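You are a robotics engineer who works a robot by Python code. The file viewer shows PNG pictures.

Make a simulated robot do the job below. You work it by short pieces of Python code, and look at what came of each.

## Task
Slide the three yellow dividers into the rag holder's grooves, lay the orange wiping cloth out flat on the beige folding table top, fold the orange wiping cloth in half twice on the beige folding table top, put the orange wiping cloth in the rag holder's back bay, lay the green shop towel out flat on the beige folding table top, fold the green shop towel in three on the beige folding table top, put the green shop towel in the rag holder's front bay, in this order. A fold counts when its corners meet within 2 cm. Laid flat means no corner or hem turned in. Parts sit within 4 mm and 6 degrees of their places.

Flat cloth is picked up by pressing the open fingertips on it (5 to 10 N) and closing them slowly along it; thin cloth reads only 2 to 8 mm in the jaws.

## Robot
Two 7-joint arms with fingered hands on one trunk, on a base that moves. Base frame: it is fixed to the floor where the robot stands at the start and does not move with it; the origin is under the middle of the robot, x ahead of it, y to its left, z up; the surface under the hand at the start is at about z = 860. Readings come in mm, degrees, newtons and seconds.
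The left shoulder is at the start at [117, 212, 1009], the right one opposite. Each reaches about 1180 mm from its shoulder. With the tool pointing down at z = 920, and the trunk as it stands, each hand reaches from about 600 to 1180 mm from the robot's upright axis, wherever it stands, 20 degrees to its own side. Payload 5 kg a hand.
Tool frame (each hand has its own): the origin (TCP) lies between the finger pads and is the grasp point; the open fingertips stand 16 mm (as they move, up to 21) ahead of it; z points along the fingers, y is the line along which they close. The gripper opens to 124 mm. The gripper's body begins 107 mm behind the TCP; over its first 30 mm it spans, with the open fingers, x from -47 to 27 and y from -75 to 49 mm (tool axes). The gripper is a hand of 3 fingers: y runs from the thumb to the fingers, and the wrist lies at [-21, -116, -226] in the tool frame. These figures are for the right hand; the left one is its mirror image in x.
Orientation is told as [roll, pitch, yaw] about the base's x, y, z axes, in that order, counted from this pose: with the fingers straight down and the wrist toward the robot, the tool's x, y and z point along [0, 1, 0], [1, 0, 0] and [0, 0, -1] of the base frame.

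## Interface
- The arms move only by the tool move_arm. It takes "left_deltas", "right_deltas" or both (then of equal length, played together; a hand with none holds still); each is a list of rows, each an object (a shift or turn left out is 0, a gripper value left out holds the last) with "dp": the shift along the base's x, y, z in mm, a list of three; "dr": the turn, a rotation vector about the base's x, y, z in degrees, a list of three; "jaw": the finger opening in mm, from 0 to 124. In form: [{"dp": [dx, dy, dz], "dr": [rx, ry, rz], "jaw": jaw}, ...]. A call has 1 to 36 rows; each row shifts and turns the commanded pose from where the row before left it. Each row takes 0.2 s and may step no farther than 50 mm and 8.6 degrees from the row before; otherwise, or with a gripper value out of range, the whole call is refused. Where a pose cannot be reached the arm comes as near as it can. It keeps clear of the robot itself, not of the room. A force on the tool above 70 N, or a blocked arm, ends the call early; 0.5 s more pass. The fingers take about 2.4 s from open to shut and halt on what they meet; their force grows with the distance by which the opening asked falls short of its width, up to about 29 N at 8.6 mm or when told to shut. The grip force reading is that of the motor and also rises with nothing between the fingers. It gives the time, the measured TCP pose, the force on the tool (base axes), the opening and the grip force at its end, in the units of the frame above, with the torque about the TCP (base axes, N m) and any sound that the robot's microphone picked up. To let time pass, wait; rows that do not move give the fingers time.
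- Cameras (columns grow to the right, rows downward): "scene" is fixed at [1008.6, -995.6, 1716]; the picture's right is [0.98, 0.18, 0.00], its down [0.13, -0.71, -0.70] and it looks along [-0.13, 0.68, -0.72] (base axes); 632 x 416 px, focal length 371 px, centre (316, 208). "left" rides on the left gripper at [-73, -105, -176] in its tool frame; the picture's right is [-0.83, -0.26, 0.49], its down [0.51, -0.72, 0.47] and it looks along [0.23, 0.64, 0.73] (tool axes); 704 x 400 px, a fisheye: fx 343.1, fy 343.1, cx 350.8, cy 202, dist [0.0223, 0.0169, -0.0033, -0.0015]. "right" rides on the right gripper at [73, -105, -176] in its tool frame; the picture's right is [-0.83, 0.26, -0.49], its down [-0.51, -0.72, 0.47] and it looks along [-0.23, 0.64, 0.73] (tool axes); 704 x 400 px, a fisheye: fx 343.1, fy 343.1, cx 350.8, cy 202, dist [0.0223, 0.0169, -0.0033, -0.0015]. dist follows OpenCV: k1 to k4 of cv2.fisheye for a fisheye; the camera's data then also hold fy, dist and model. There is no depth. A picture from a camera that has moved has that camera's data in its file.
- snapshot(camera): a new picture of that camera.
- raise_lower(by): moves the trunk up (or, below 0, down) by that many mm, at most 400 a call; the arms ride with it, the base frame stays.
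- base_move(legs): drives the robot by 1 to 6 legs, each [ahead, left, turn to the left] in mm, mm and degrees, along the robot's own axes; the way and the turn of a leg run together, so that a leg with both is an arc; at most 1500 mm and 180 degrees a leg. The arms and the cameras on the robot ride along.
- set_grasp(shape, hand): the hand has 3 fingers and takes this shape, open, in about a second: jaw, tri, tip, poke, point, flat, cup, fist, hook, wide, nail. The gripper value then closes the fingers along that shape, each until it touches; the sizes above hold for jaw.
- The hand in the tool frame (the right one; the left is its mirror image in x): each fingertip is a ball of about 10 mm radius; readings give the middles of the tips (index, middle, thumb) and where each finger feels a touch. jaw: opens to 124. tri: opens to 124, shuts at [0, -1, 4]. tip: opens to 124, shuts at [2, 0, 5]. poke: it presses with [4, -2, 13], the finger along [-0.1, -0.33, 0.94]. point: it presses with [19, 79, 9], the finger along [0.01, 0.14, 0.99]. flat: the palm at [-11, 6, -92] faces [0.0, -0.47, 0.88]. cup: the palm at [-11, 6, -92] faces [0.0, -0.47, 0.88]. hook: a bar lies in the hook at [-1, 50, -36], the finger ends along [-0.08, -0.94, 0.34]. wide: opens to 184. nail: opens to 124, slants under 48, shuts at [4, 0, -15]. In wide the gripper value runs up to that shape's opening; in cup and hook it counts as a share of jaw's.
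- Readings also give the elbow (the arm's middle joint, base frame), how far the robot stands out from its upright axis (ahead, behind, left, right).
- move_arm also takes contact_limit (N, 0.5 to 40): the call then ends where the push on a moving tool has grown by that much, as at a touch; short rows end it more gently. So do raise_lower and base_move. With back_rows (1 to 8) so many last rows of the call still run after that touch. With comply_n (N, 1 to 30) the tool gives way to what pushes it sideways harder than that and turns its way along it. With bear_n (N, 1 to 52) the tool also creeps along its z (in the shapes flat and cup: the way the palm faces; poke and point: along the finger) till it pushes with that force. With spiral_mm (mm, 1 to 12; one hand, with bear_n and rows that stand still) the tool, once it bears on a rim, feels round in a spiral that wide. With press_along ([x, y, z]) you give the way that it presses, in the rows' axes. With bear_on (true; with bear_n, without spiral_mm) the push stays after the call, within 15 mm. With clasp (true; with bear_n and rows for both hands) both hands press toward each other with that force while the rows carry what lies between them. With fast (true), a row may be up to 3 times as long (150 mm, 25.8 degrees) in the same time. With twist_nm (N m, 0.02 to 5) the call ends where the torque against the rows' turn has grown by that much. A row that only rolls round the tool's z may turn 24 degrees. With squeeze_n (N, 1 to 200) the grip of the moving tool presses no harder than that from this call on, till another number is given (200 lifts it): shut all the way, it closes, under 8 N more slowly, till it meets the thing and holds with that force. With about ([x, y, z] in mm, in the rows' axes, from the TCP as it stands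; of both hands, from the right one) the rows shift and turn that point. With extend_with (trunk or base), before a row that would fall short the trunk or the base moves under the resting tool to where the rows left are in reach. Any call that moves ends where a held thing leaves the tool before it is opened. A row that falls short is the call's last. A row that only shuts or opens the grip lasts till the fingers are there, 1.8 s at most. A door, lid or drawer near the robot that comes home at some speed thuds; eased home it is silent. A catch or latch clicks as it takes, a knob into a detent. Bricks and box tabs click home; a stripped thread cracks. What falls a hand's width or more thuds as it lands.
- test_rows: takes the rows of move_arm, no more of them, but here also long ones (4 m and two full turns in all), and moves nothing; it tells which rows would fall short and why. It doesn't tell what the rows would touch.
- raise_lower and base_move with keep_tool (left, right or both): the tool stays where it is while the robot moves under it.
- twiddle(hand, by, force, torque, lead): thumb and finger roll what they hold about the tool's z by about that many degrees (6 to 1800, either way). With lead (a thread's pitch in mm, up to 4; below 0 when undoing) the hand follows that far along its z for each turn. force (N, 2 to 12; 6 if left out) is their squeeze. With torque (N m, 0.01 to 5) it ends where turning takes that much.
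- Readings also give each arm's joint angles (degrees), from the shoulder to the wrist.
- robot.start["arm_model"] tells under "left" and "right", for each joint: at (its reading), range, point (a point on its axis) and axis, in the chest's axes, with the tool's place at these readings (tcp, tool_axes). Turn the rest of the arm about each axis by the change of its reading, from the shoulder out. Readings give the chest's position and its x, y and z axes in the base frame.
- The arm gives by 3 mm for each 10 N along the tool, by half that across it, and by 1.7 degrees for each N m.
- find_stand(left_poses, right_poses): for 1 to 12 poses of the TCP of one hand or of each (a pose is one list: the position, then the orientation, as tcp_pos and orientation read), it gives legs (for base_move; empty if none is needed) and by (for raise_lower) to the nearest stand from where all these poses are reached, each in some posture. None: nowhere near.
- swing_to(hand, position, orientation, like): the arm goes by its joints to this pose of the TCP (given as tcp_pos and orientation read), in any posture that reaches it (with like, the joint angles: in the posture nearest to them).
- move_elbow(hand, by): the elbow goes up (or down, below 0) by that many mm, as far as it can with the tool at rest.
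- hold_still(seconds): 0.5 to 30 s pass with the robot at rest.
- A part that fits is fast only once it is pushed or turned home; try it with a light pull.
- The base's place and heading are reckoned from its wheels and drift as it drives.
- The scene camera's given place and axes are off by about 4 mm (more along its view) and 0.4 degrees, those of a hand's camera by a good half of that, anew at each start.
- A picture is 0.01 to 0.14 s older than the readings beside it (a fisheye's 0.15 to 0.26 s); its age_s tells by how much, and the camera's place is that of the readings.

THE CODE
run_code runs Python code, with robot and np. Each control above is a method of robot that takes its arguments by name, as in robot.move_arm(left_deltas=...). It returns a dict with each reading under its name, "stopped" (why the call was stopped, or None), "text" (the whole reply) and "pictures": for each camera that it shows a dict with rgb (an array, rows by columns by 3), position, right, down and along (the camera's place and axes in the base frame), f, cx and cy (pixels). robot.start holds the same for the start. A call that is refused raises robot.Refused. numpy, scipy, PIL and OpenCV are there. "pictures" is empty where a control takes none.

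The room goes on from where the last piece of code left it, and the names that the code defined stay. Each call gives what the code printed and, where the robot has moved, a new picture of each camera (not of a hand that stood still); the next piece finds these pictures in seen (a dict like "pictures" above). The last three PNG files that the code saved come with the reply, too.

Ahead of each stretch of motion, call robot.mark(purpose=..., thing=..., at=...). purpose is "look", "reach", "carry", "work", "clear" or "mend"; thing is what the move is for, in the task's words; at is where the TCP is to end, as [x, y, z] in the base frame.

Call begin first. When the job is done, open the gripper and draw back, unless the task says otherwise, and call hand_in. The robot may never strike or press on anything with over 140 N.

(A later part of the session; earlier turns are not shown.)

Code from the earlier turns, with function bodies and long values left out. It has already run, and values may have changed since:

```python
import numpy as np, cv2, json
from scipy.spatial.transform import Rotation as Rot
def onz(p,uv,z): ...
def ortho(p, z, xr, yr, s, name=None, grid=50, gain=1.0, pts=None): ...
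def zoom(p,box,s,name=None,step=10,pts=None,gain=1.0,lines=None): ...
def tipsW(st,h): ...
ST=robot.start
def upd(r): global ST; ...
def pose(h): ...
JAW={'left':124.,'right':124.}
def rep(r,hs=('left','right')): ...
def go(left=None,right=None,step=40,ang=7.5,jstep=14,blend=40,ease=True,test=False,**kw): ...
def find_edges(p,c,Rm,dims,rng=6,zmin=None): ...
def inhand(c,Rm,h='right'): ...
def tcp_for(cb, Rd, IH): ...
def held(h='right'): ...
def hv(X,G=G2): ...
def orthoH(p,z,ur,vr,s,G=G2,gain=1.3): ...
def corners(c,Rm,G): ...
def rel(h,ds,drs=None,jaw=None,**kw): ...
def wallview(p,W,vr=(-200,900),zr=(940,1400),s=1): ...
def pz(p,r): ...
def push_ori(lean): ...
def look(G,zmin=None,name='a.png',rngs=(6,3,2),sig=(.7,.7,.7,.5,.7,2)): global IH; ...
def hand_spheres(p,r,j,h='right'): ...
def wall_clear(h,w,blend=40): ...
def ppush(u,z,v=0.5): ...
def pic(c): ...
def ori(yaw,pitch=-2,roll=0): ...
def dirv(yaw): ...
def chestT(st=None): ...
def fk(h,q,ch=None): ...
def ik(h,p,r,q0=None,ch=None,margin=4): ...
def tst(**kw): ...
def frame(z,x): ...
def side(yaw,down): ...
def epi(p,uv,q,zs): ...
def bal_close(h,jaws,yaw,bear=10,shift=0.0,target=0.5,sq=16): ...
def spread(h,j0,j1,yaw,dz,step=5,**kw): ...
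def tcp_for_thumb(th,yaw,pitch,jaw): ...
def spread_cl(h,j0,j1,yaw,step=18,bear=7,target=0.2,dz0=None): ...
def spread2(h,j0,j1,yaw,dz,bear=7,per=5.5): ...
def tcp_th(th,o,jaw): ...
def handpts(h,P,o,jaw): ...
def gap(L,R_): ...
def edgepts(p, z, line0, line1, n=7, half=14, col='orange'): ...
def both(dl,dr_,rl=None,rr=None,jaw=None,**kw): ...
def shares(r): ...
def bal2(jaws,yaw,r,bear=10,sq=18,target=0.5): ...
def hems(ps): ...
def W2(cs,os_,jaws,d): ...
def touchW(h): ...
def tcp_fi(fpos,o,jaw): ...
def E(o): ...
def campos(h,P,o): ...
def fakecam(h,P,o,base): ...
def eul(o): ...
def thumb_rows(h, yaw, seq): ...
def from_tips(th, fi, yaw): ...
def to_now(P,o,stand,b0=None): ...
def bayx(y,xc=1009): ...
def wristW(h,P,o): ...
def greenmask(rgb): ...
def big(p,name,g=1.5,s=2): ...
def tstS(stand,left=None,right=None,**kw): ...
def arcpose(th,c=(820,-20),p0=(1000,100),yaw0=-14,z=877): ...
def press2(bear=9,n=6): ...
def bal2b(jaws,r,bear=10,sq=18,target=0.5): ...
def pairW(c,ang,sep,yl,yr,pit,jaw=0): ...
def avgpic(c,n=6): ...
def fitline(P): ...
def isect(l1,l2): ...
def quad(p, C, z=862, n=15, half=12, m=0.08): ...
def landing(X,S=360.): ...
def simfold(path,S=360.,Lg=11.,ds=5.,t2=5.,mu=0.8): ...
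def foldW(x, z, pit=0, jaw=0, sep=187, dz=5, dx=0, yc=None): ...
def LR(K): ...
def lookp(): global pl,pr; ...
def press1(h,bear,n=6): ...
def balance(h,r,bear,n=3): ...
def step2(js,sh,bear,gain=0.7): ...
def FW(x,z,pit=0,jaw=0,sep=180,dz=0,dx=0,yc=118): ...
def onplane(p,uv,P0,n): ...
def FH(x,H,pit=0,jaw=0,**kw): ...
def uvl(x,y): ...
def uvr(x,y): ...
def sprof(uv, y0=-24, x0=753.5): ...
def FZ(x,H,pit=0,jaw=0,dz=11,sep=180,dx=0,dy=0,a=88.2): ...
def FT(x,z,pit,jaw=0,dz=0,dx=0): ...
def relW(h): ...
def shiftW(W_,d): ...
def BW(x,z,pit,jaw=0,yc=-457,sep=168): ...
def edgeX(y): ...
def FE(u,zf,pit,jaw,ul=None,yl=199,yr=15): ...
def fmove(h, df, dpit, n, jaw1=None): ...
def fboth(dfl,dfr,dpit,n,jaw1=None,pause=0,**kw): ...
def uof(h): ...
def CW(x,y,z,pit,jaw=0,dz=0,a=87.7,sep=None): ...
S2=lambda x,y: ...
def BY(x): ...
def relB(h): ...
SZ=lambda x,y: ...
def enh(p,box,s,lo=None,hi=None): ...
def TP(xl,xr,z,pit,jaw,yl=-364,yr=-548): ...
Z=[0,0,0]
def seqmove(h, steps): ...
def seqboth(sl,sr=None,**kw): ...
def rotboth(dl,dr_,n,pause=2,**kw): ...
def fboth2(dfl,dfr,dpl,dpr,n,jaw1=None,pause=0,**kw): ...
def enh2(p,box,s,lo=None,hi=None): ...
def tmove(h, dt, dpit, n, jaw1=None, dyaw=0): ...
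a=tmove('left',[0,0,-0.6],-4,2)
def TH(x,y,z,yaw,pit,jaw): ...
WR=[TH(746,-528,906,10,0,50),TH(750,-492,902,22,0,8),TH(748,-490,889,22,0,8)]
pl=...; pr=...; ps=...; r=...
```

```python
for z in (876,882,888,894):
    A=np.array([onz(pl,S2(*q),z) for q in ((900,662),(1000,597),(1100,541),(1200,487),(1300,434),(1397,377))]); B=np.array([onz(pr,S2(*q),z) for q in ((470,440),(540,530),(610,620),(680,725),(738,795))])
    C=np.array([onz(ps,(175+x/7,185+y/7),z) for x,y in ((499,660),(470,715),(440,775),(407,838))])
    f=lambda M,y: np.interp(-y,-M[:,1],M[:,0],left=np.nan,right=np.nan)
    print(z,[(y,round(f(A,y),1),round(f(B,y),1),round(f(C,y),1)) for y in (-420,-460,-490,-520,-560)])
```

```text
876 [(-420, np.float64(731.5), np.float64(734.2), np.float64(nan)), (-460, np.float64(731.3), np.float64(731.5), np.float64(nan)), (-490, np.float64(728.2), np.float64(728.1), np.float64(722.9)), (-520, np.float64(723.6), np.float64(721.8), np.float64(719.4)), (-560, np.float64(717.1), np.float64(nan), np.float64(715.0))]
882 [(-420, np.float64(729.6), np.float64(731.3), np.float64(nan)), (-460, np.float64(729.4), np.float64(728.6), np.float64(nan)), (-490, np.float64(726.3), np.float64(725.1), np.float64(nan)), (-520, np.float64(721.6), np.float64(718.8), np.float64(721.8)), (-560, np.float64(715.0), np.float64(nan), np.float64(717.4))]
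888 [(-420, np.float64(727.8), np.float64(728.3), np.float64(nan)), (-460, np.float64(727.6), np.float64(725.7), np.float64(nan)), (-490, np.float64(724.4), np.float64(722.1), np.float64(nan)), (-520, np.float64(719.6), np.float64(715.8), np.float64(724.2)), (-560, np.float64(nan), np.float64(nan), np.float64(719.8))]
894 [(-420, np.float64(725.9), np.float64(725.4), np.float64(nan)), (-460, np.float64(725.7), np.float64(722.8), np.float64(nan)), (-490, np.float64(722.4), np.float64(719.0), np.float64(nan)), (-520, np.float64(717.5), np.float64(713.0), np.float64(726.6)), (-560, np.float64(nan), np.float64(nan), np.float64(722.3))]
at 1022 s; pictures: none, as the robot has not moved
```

```python
WR=[TH(740,-478,885,22,-5,8),TH(732,-474,885,22,-5,8),TH(726,-473,889,22,-4,8),TH(717,-472,894,22,-2,8),TH(706,-472,896,22,1,8),TH(692,-472,896,22,4,8)]
r=tst(right=WR,step=6,ang=3,blend=3)
if 'every row' in r['text']:
    robot.mark(purpose='mend',thing='green shop towel',at=[705,-467,899])
    r=go(right=WR,step=6,ang=3,blend=3)
    r=upd(robot.hold_still(seconds=0.5)); rep(r)
    print(tipsW(ST,'left').round(1),tipsW(ST,'right').round(1))
    pl=avgpic('left',3); pr=avgpic('right',3); big(pl,'l.png',2.0); big(pr,'r.png',2.0)
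    ps=avgpic('scene',10); zoom(ps,(175,185,325,330),7,'s.png',step=10,gain=2.0)
```

```text
13 rows: every row is in reach
right [704.6, -465.7, 898.7] [0.3, 4.0, 22.0] F [0.0, -0.6, -1.2] T [-0.01, -0.02, -0.01] w 7.1 g 0.0
  | right joints allow a turn about the tool's z of: [30.0, 0.0] / stops so far: 1
left [789.1, -368.9, 887.7] [-0.2, -2.2, -2.6] F [0.6, 0.7, 4.1] T [0.04, 0.25, 0.01] w 96.7 g 0.0
right [704.7, -465.7, 898.8] [0.2, 4.0, 22.0] F [1.1, -0.1, -0.3] T [-0.01, -0.02, -0.02] w 7.1 g 0.1
  | stops so far: 1
[[ 846.7 -380.3  885.3]
 [ 848.  -356.7  884.7]
 [ 729.3 -365.7  882.8]] [[ 714.3 -452.3  892.1]
 [ 722.1 -474.3  892.9]
 [ 690.7 -471.5  895.9]]
at 1025 s; pictures: scene, right, l.png, r.png, s.png
```

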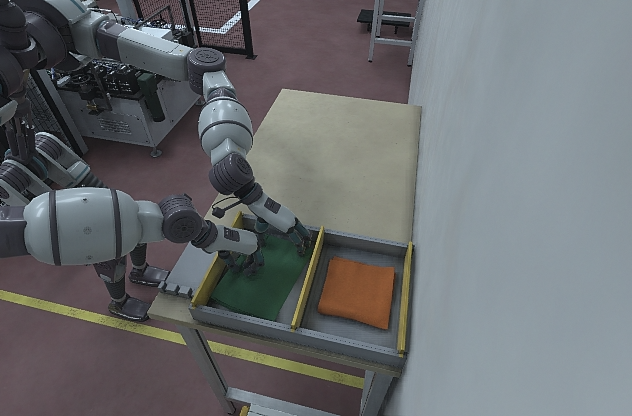

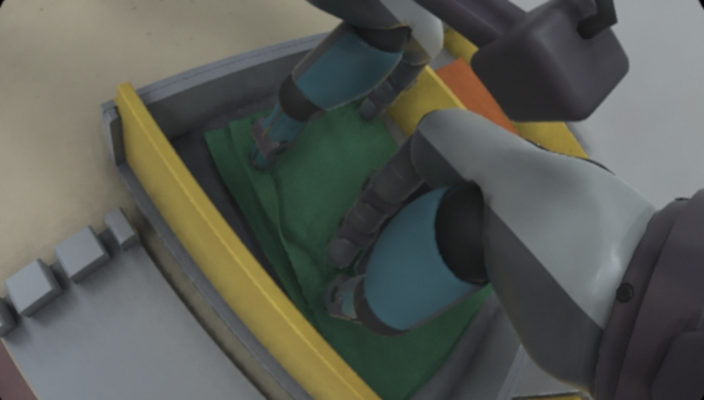

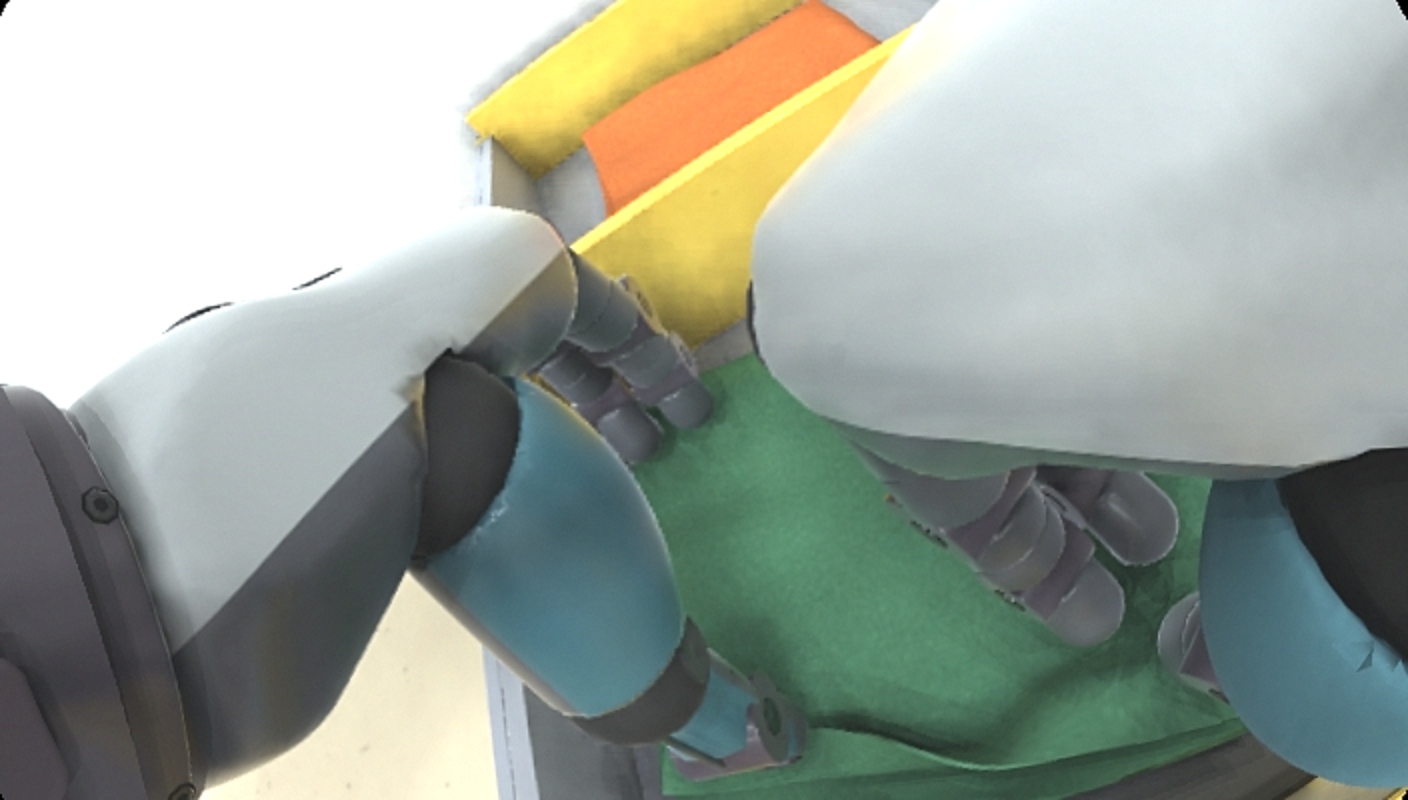

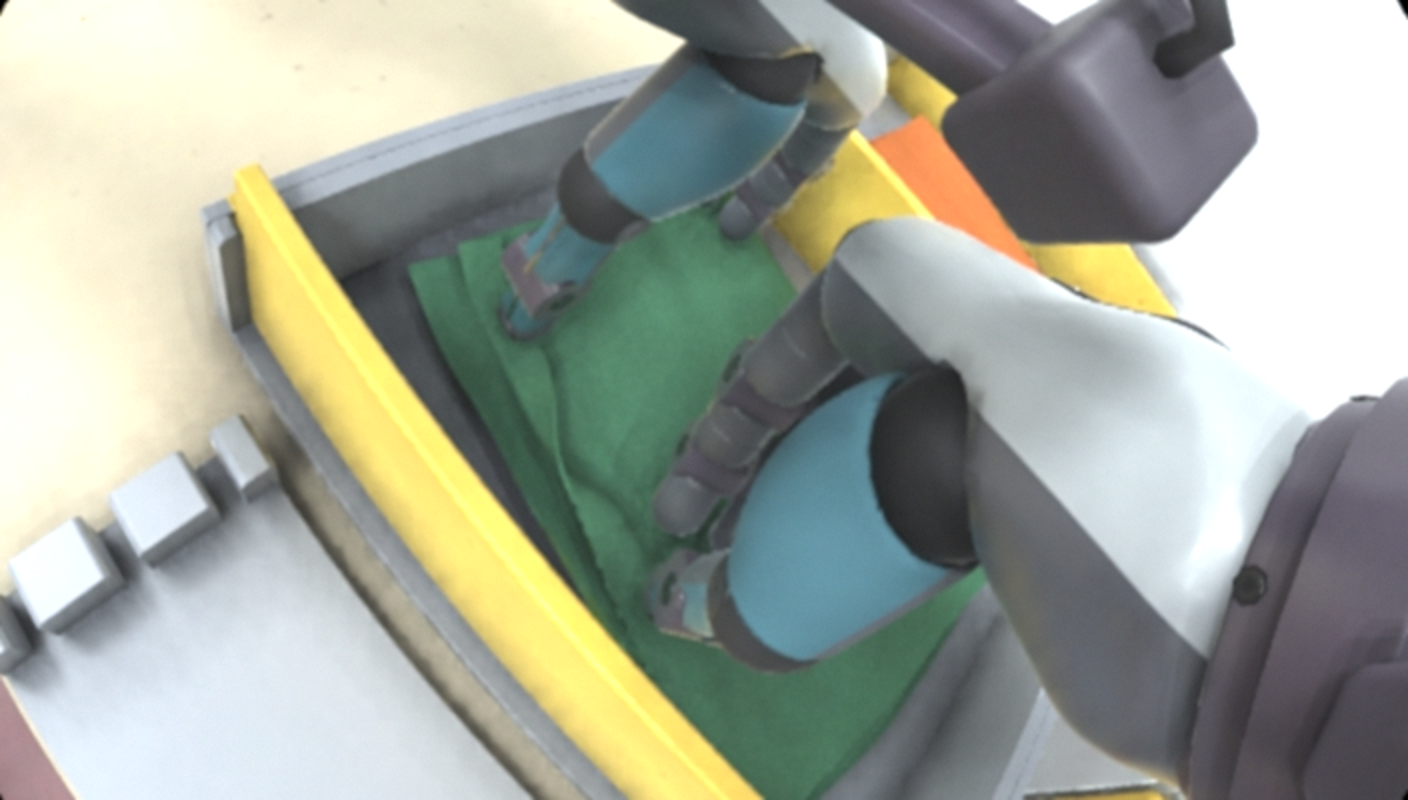

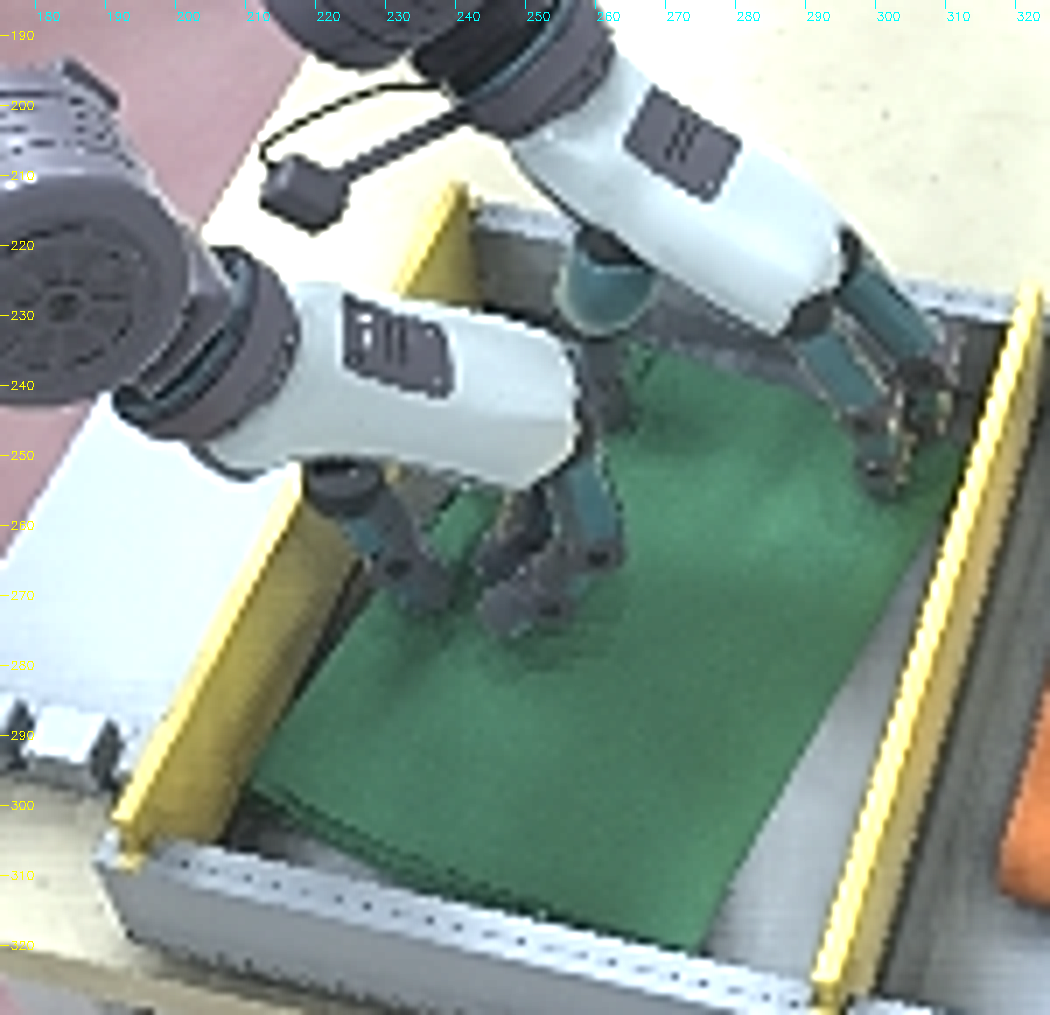

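```python
robot.mark(purpose='mend',thing='green shop towel',at=[765,-360,960])
r=rel('left',[[0,0,4],[-3,1,7],[-8,2,8],[-8,2,12],[-5,2,20],[0,2,20]])
r=upd(robot.hold_still(seconds=0.8)); rep(r)
pl=avgpic('left',3); pr=avgpic('right',3); big(pl,'l.png',2.0); big(pr,'r.png',2.0)
ps=avgpic('scene',10); zoom(ps,(175,185,325,330),7,'s.png',step=10,gain=2.0)
```

```text
left [766.4, -357.7, 954.6] [-0.1, -2.9, -2.2] F [0.6, -0.9, -0.2] T [-0.02, 0.01, 0.01] w 96.3 g 0.1
  | left joints allow a turn about the tool's z of: [120.0, -80.0] / stops so far: 1
left [766.9, -357.7, 954.5] [0.0, -2.8, -2.0] F [0.7, 1.1, -0.4] T [-0.02, -0.01, -0.01] w 96.3 g 0.0
right [704.8, -465.8, 898.5] [0.3, 4.0, 22.0] F [1.1, -0.1, 0.4] T [0.02, -0.02, 0.02] w 7.1 g 0.0
  | stops so far: 1
at 1028 s; pictures: scene, left, l.png, r.png, s.png
```

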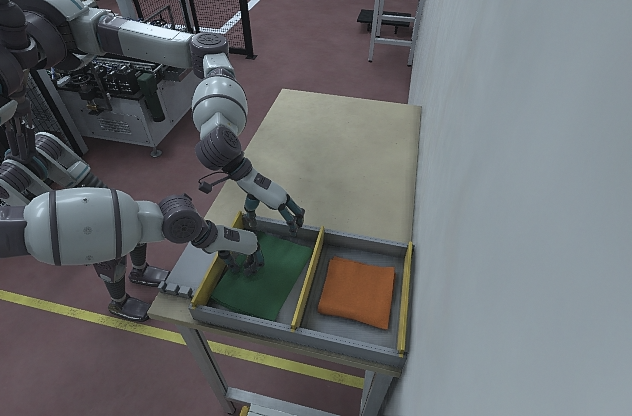

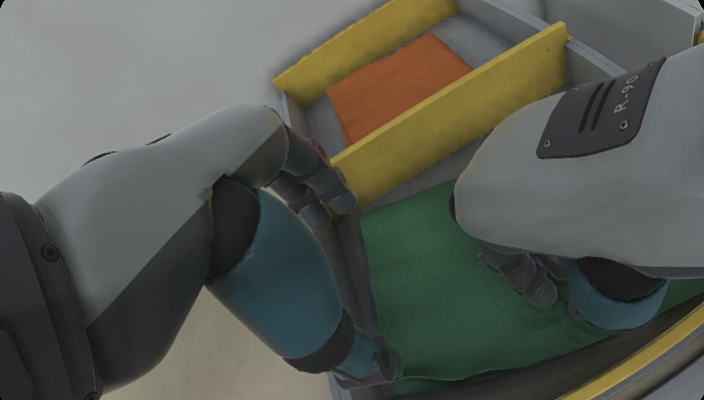

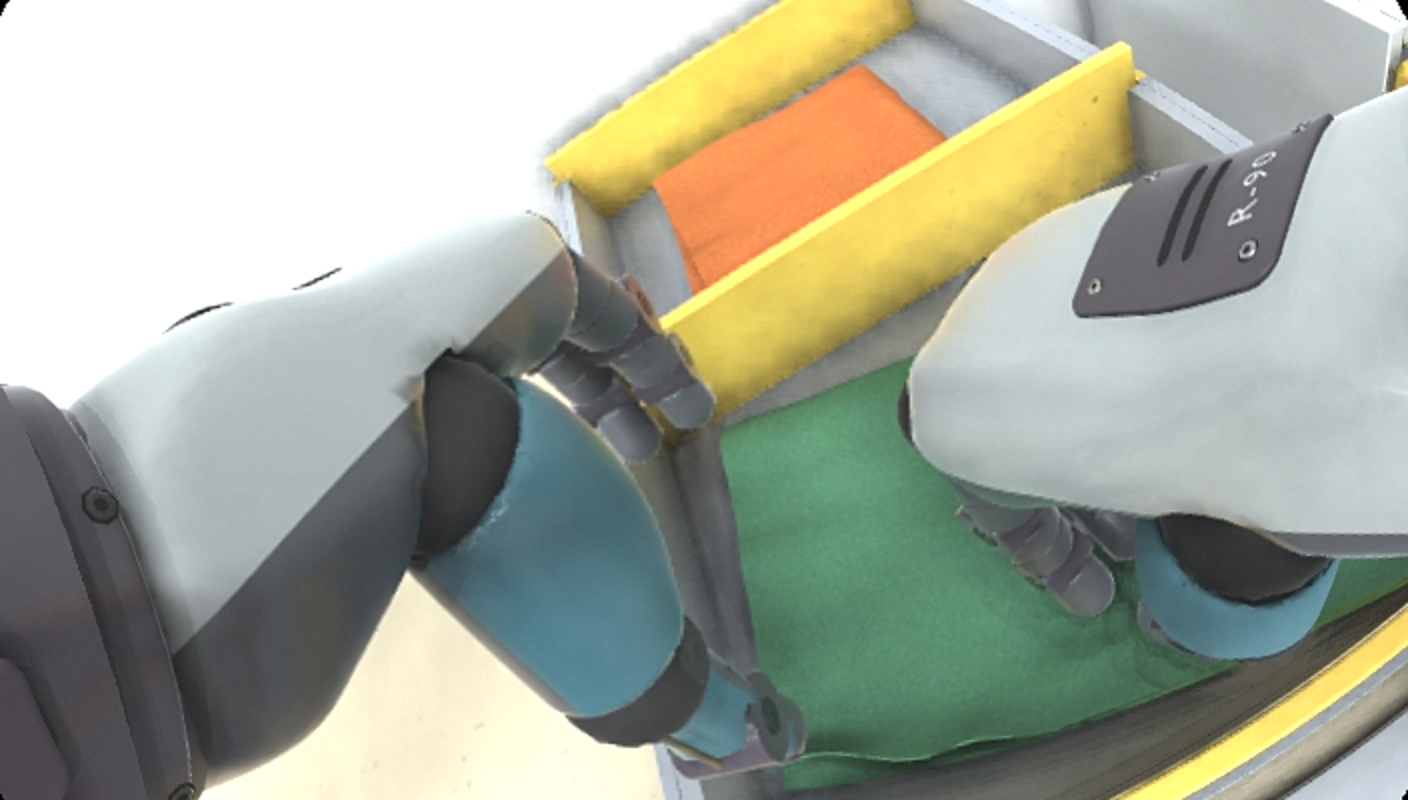

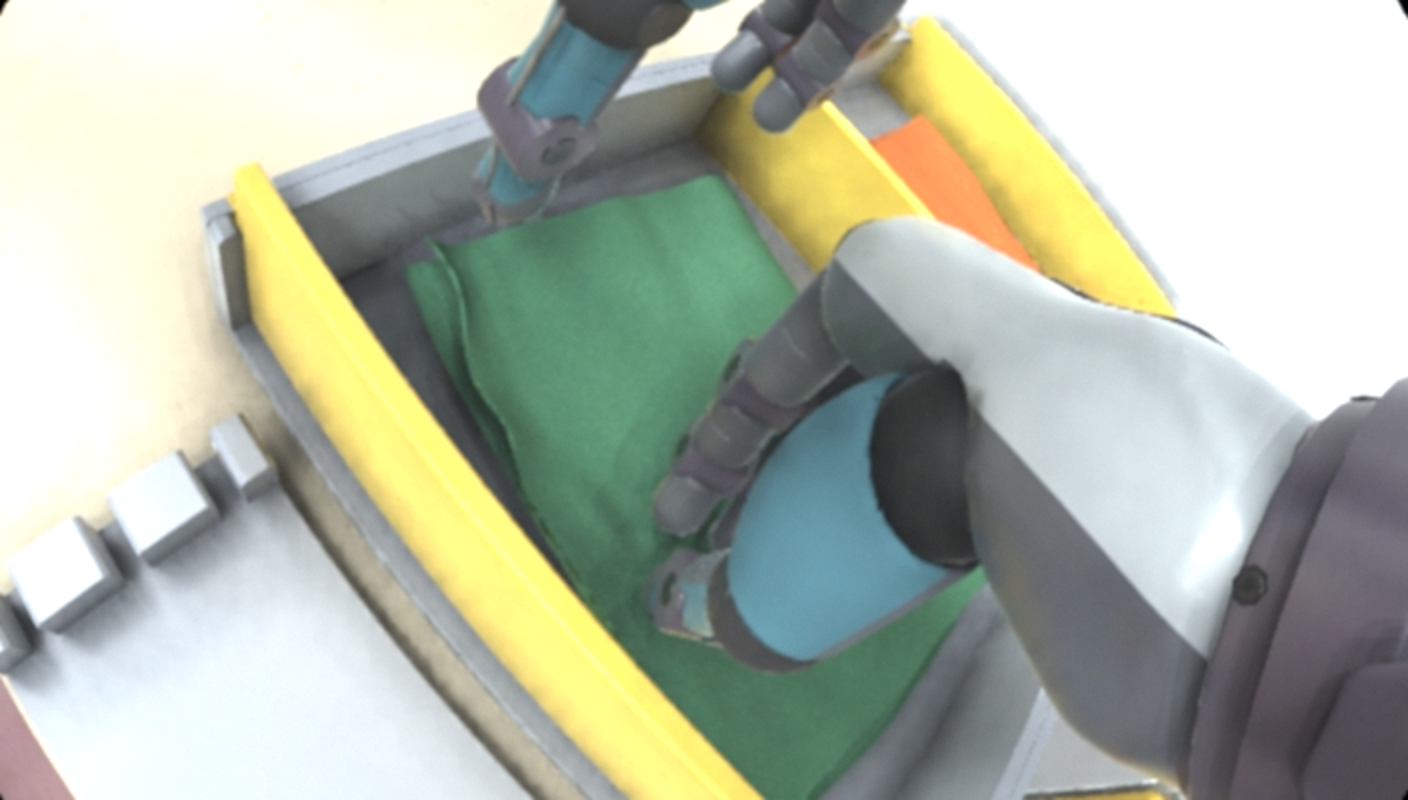

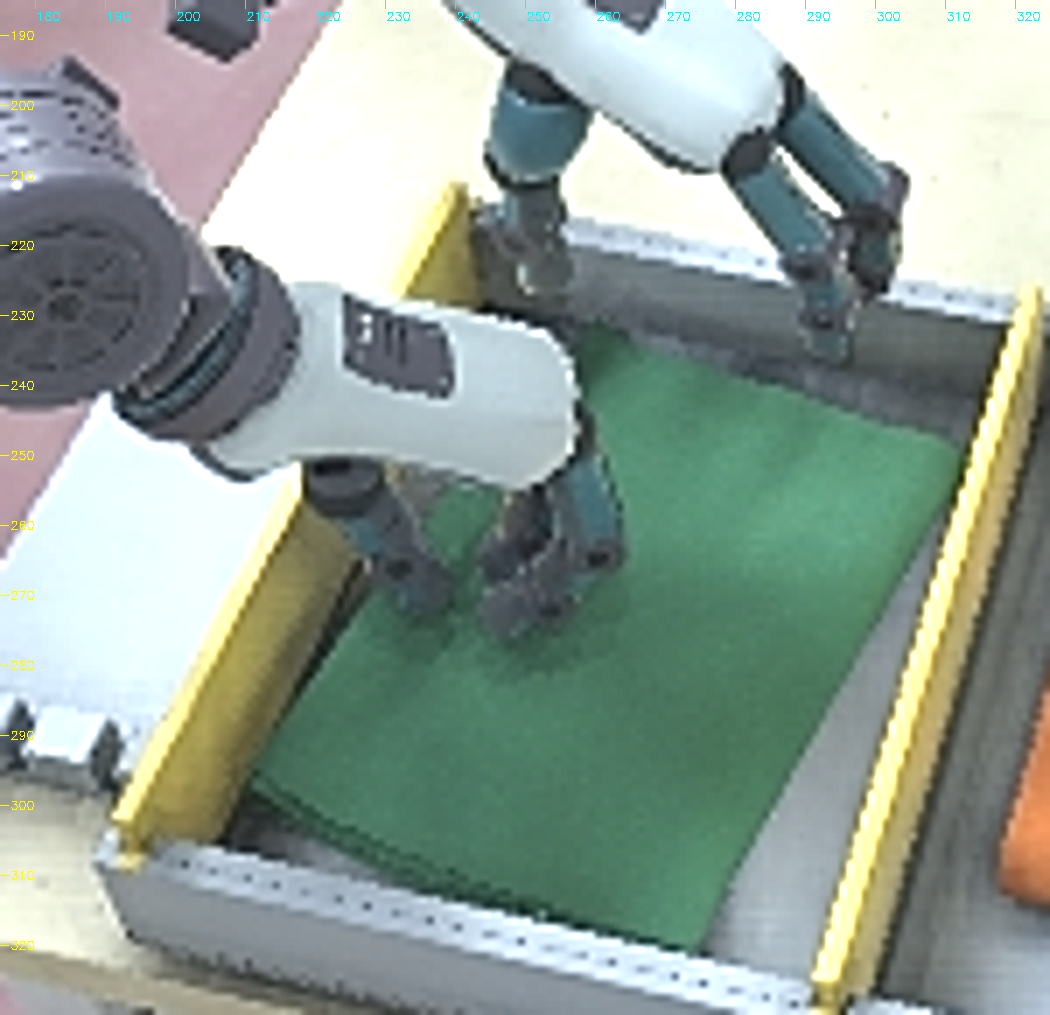

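```python
def FI(x,y,z,yaw,pit,jaw): o=ori(yaw,pit); return (tcp_fi([x,y,z],o,jaw),o,jaw)
WR=[TH(700,-482,925,20,4,12),FI(790,-553,965,-2.3,8,30)]
r=tst(right=WR,step=20,ang=6,blend=15)
if 'every row' in r['text']:
    robot.mark(purpose='mend',thing='green shop towel',at=[766,-550,974])
    r=go(right=WR,step=20,ang=6,blend=15)
    r=upd(robot.hold_still(seconds=0.5)); rep(r)
    pl=avgpic('left',6); pr=avgpic('right',6)
    ortho(pl,877,(630,900),(-615,-305),3.3,'l.png',grid=50,gain=2.1); ortho(pr,877,(630,900),(-615,-305),3.3,'r.png',grid=50,gain=2.1)
    ps=avgpic('scene',16); zoom(ps,(195,215,325,330),9,'s.png',step=10,gain=2.2)
```

```text
9 rows: every row is in reach
right [765.6, -552.3, 973.7] [-0.3, 8.4, -2.4] F [0.8, -0.7, 0.8] T [0.0, 0.02, -0.01] w 28.6 g 0.2
  | right joints allow a turn about the tool's z of: [150.0, -10.0] / stops so far: 1
left [766.8, -357.7, 954.5] [0.0, -2.8, -2.0] F [0.4, 0.9, -0.1] T [0.0, 0.0, -0.02] w 96.3 g 0.0
right [765.6, -552.4, 973.7] [-0.3, 8.2, -2.1] F [0.9, -0.2, 0.5] T [0.05, -0.01, -0.01] w 28.6 g 0.1
  | stops so far: 1
at 1030 s; pictures: scene, right, l.png, r.png, s.png
```

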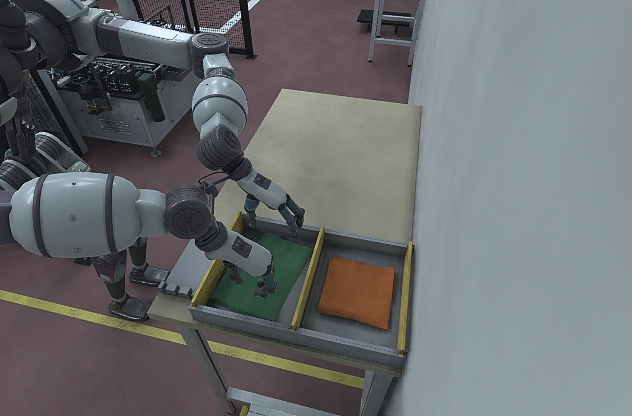

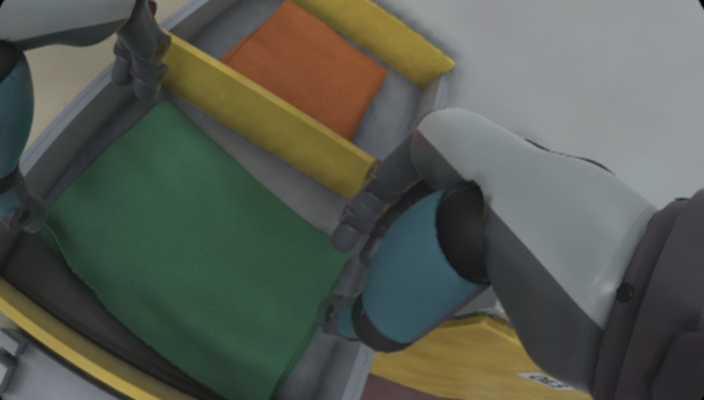

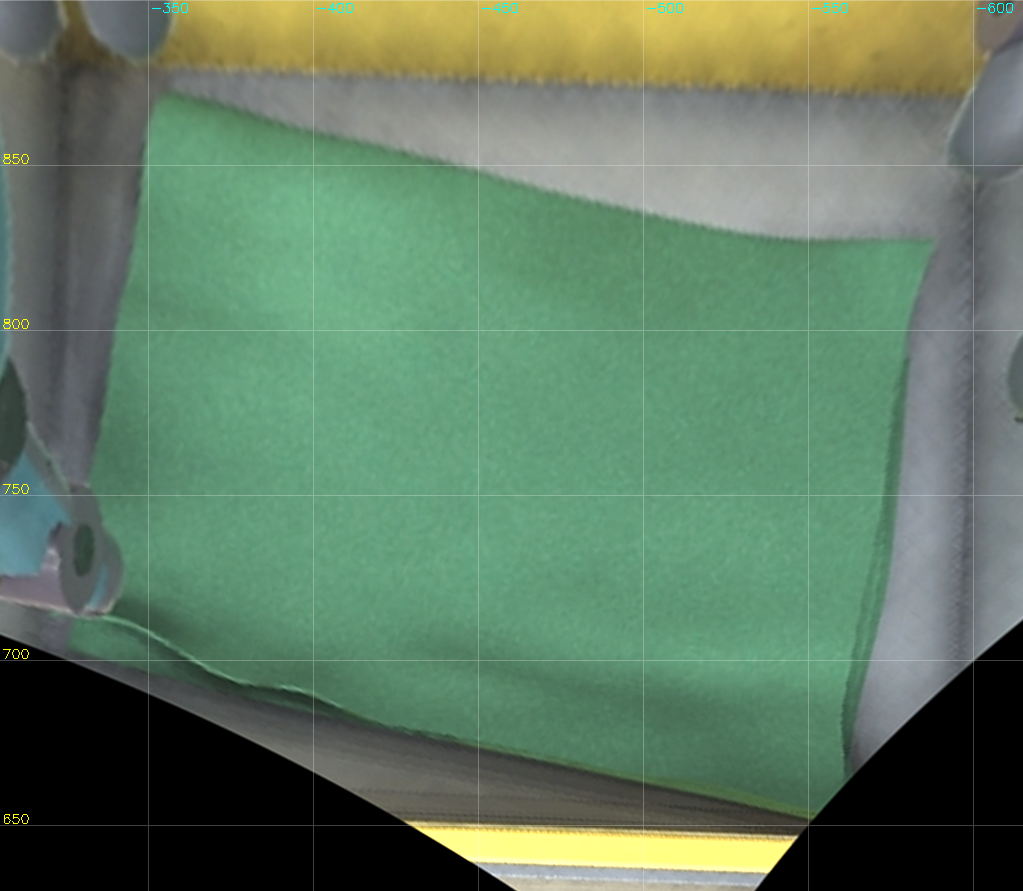

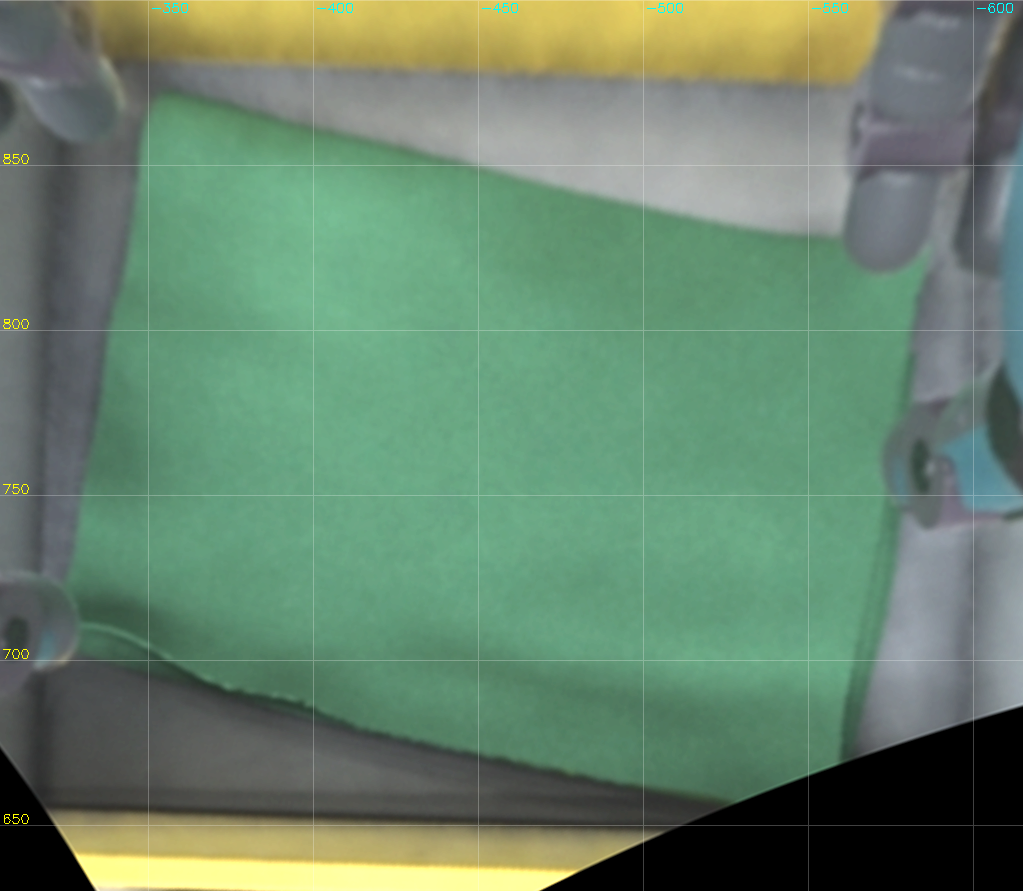

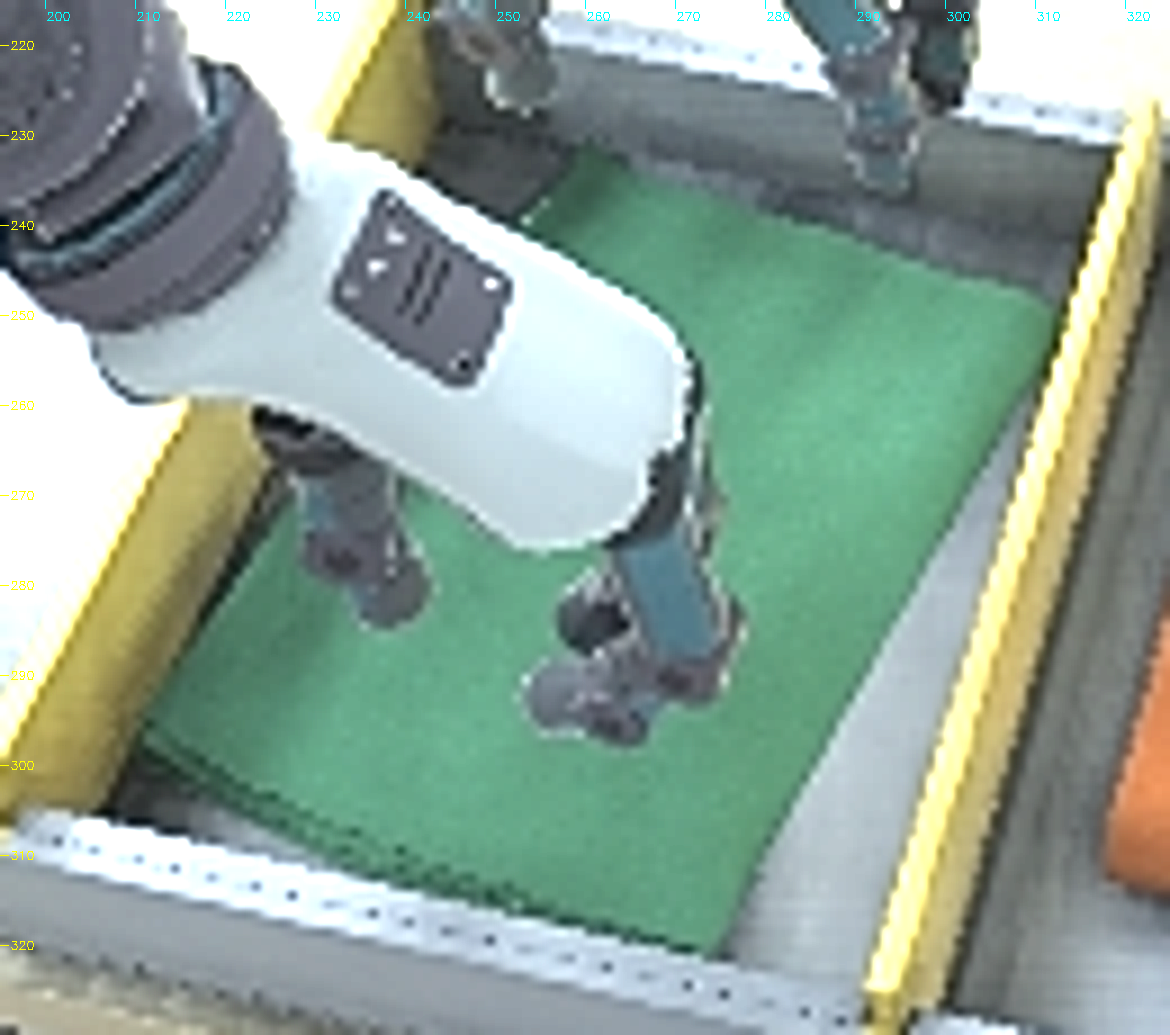

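```python
import inspect
pl=avgpic('left',3); pr=avgpic('right',3); ps=avgpic('scene',4)
ortho(pl,877,(630,900),(-615,-305),3.3,'l.png',grid=50,gain=2.1)
ortho(pr,877,(630,900),(-615,-305),3.3,'r.png',grid=50,gain=2.1)
zoom(ps,(195,215,325,330),9,'s.png',step=10,gain=2.2)
```

```text
at 1030 s; pictures: l.png, r.png, s.png
```

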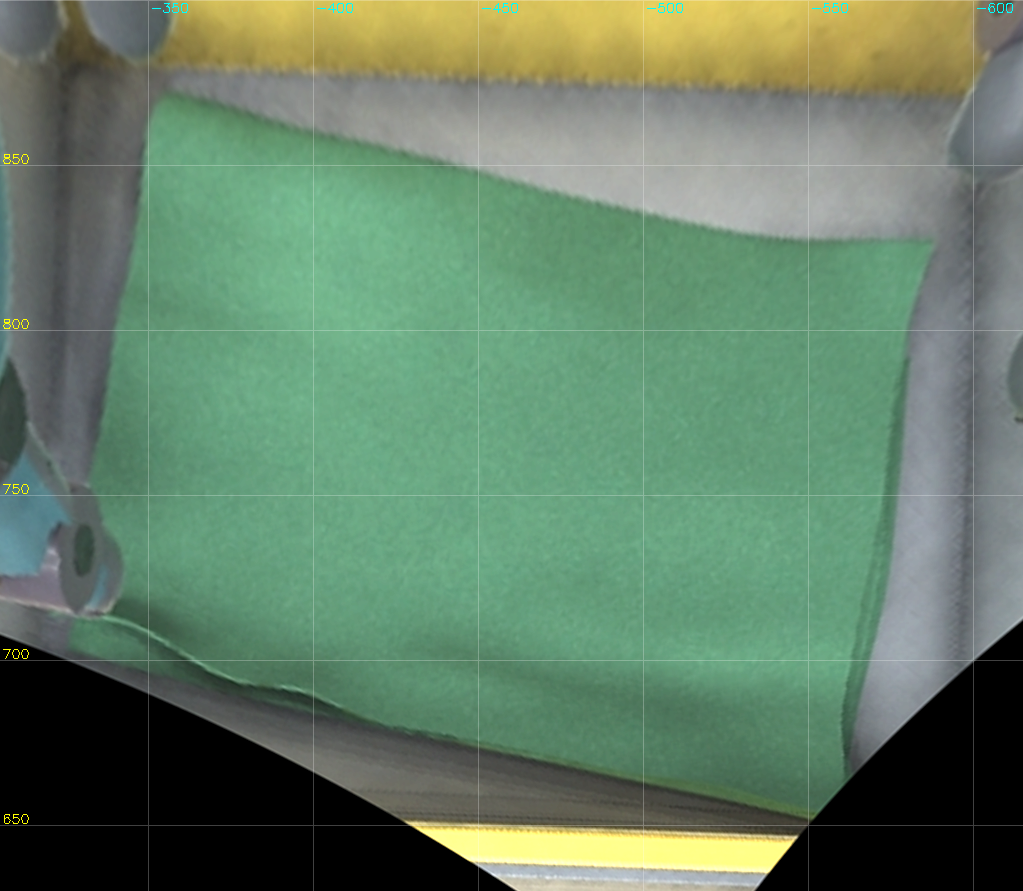

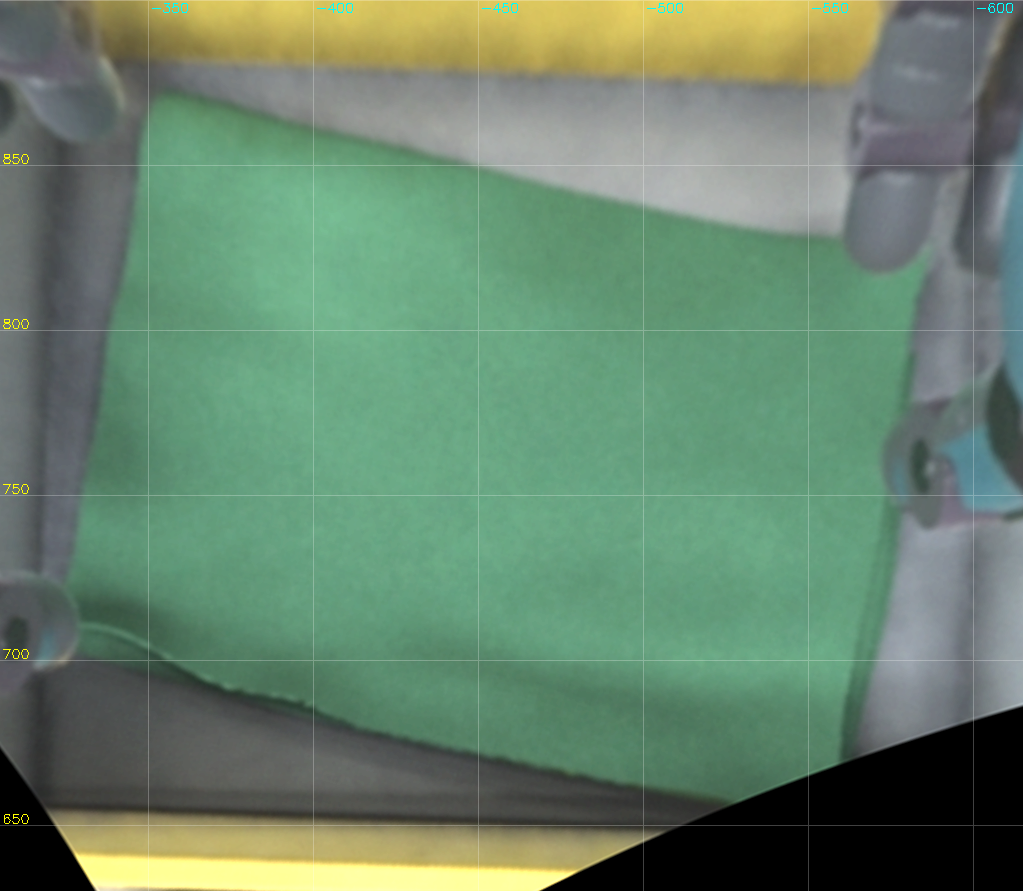

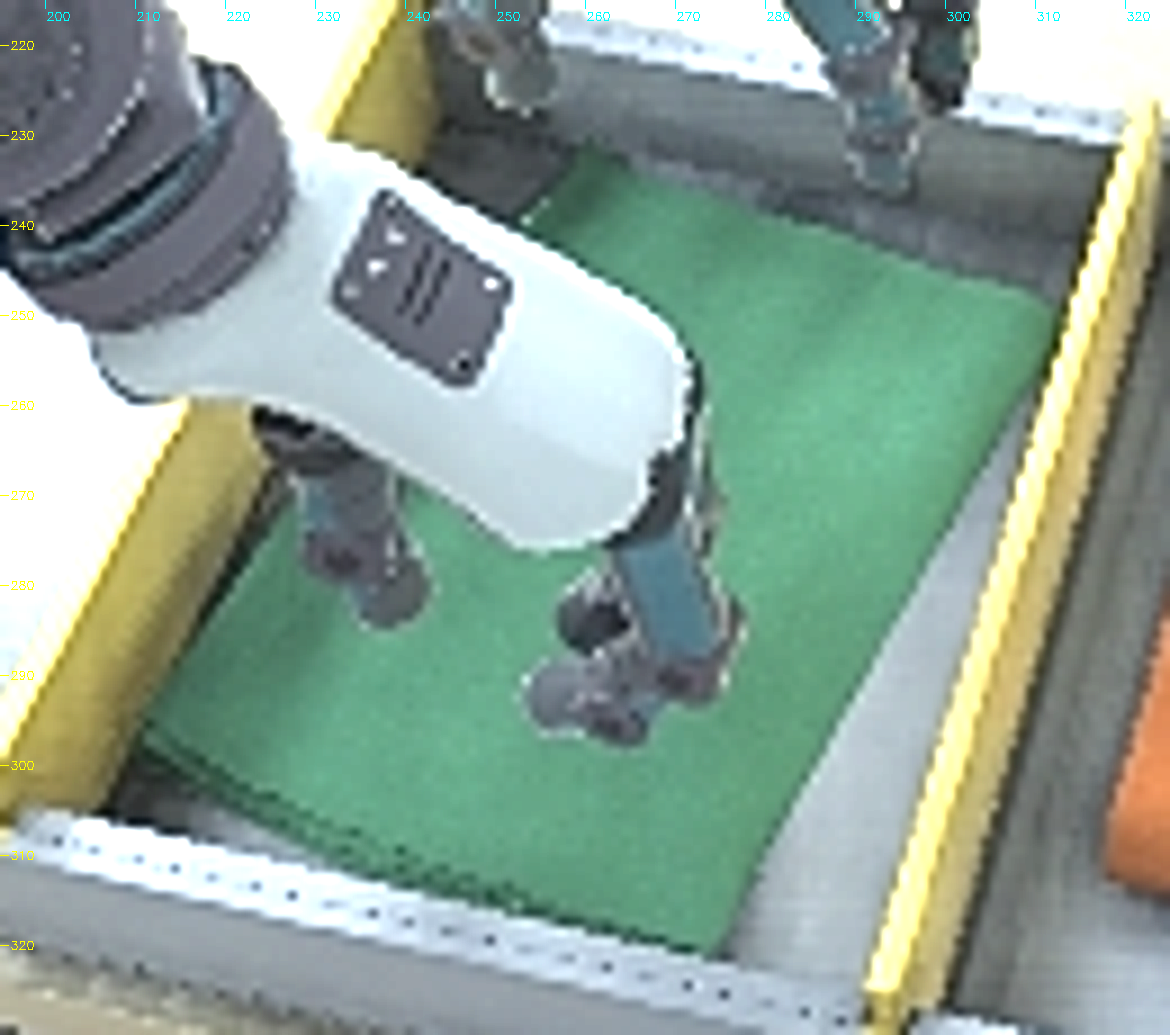

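```python
for h in ('left','right'):
    print(h, pose(h), JAW.get(h) if isinstance(JAW,dict) else JAW)
    print(np.round(tipsW(ST,h),1))
print(TH(725,-350,895,-2,-4,96))
print(FI(805,-556,885,-2,8,30))
big(pl,'l.png',1.8,2); big(pr,'r.png',1.8,2)
```

```text
left (array([ 766.8, -357.7,  954.5]), Rotation.from_matrix(array([[ 1.,  0., -0.],
                            [-0.,  1.,  0.],
                            [ 0.,  0.,  1.]]))) 97.0
[[ 824.5 -368.5  952.6]
 [ 825.6 -344.8  952.1]
 [ 708.7 -355.6  948.7]]
right (array([ 765.6, -552.4,  973.7]), Rotation.from_matrix(array([[ 1. ,  0. ,  0.1],
                            [-0. ,  1. ,  0. ],
                            [-0.1, -0. ,  1. ]]))) 30.0
[[ 790.5 -544.4  965.9]
 [ 789.  -567.9  965.1]
 [ 739.1 -551.2  973.7]]
(array([ 782.5, -352. ,  903. ]), Rotation.from_matrix(array([[ 1. ,  0. , -0.1],
                            [-0. ,  1. ,  0. ],
                            [ 0.1,  0. ,  1. ]])), 96)
(array([ 780.7, -555.2,  894. ]), Rotation.from_matrix(array([[ 1. ,  0. ,  0.1],
                            [-0. ,  1. , -0. ],
                            [-0.1, -0. ,  1. ]])), 30)
at 1030 s; pictures: l.png, r.png
```

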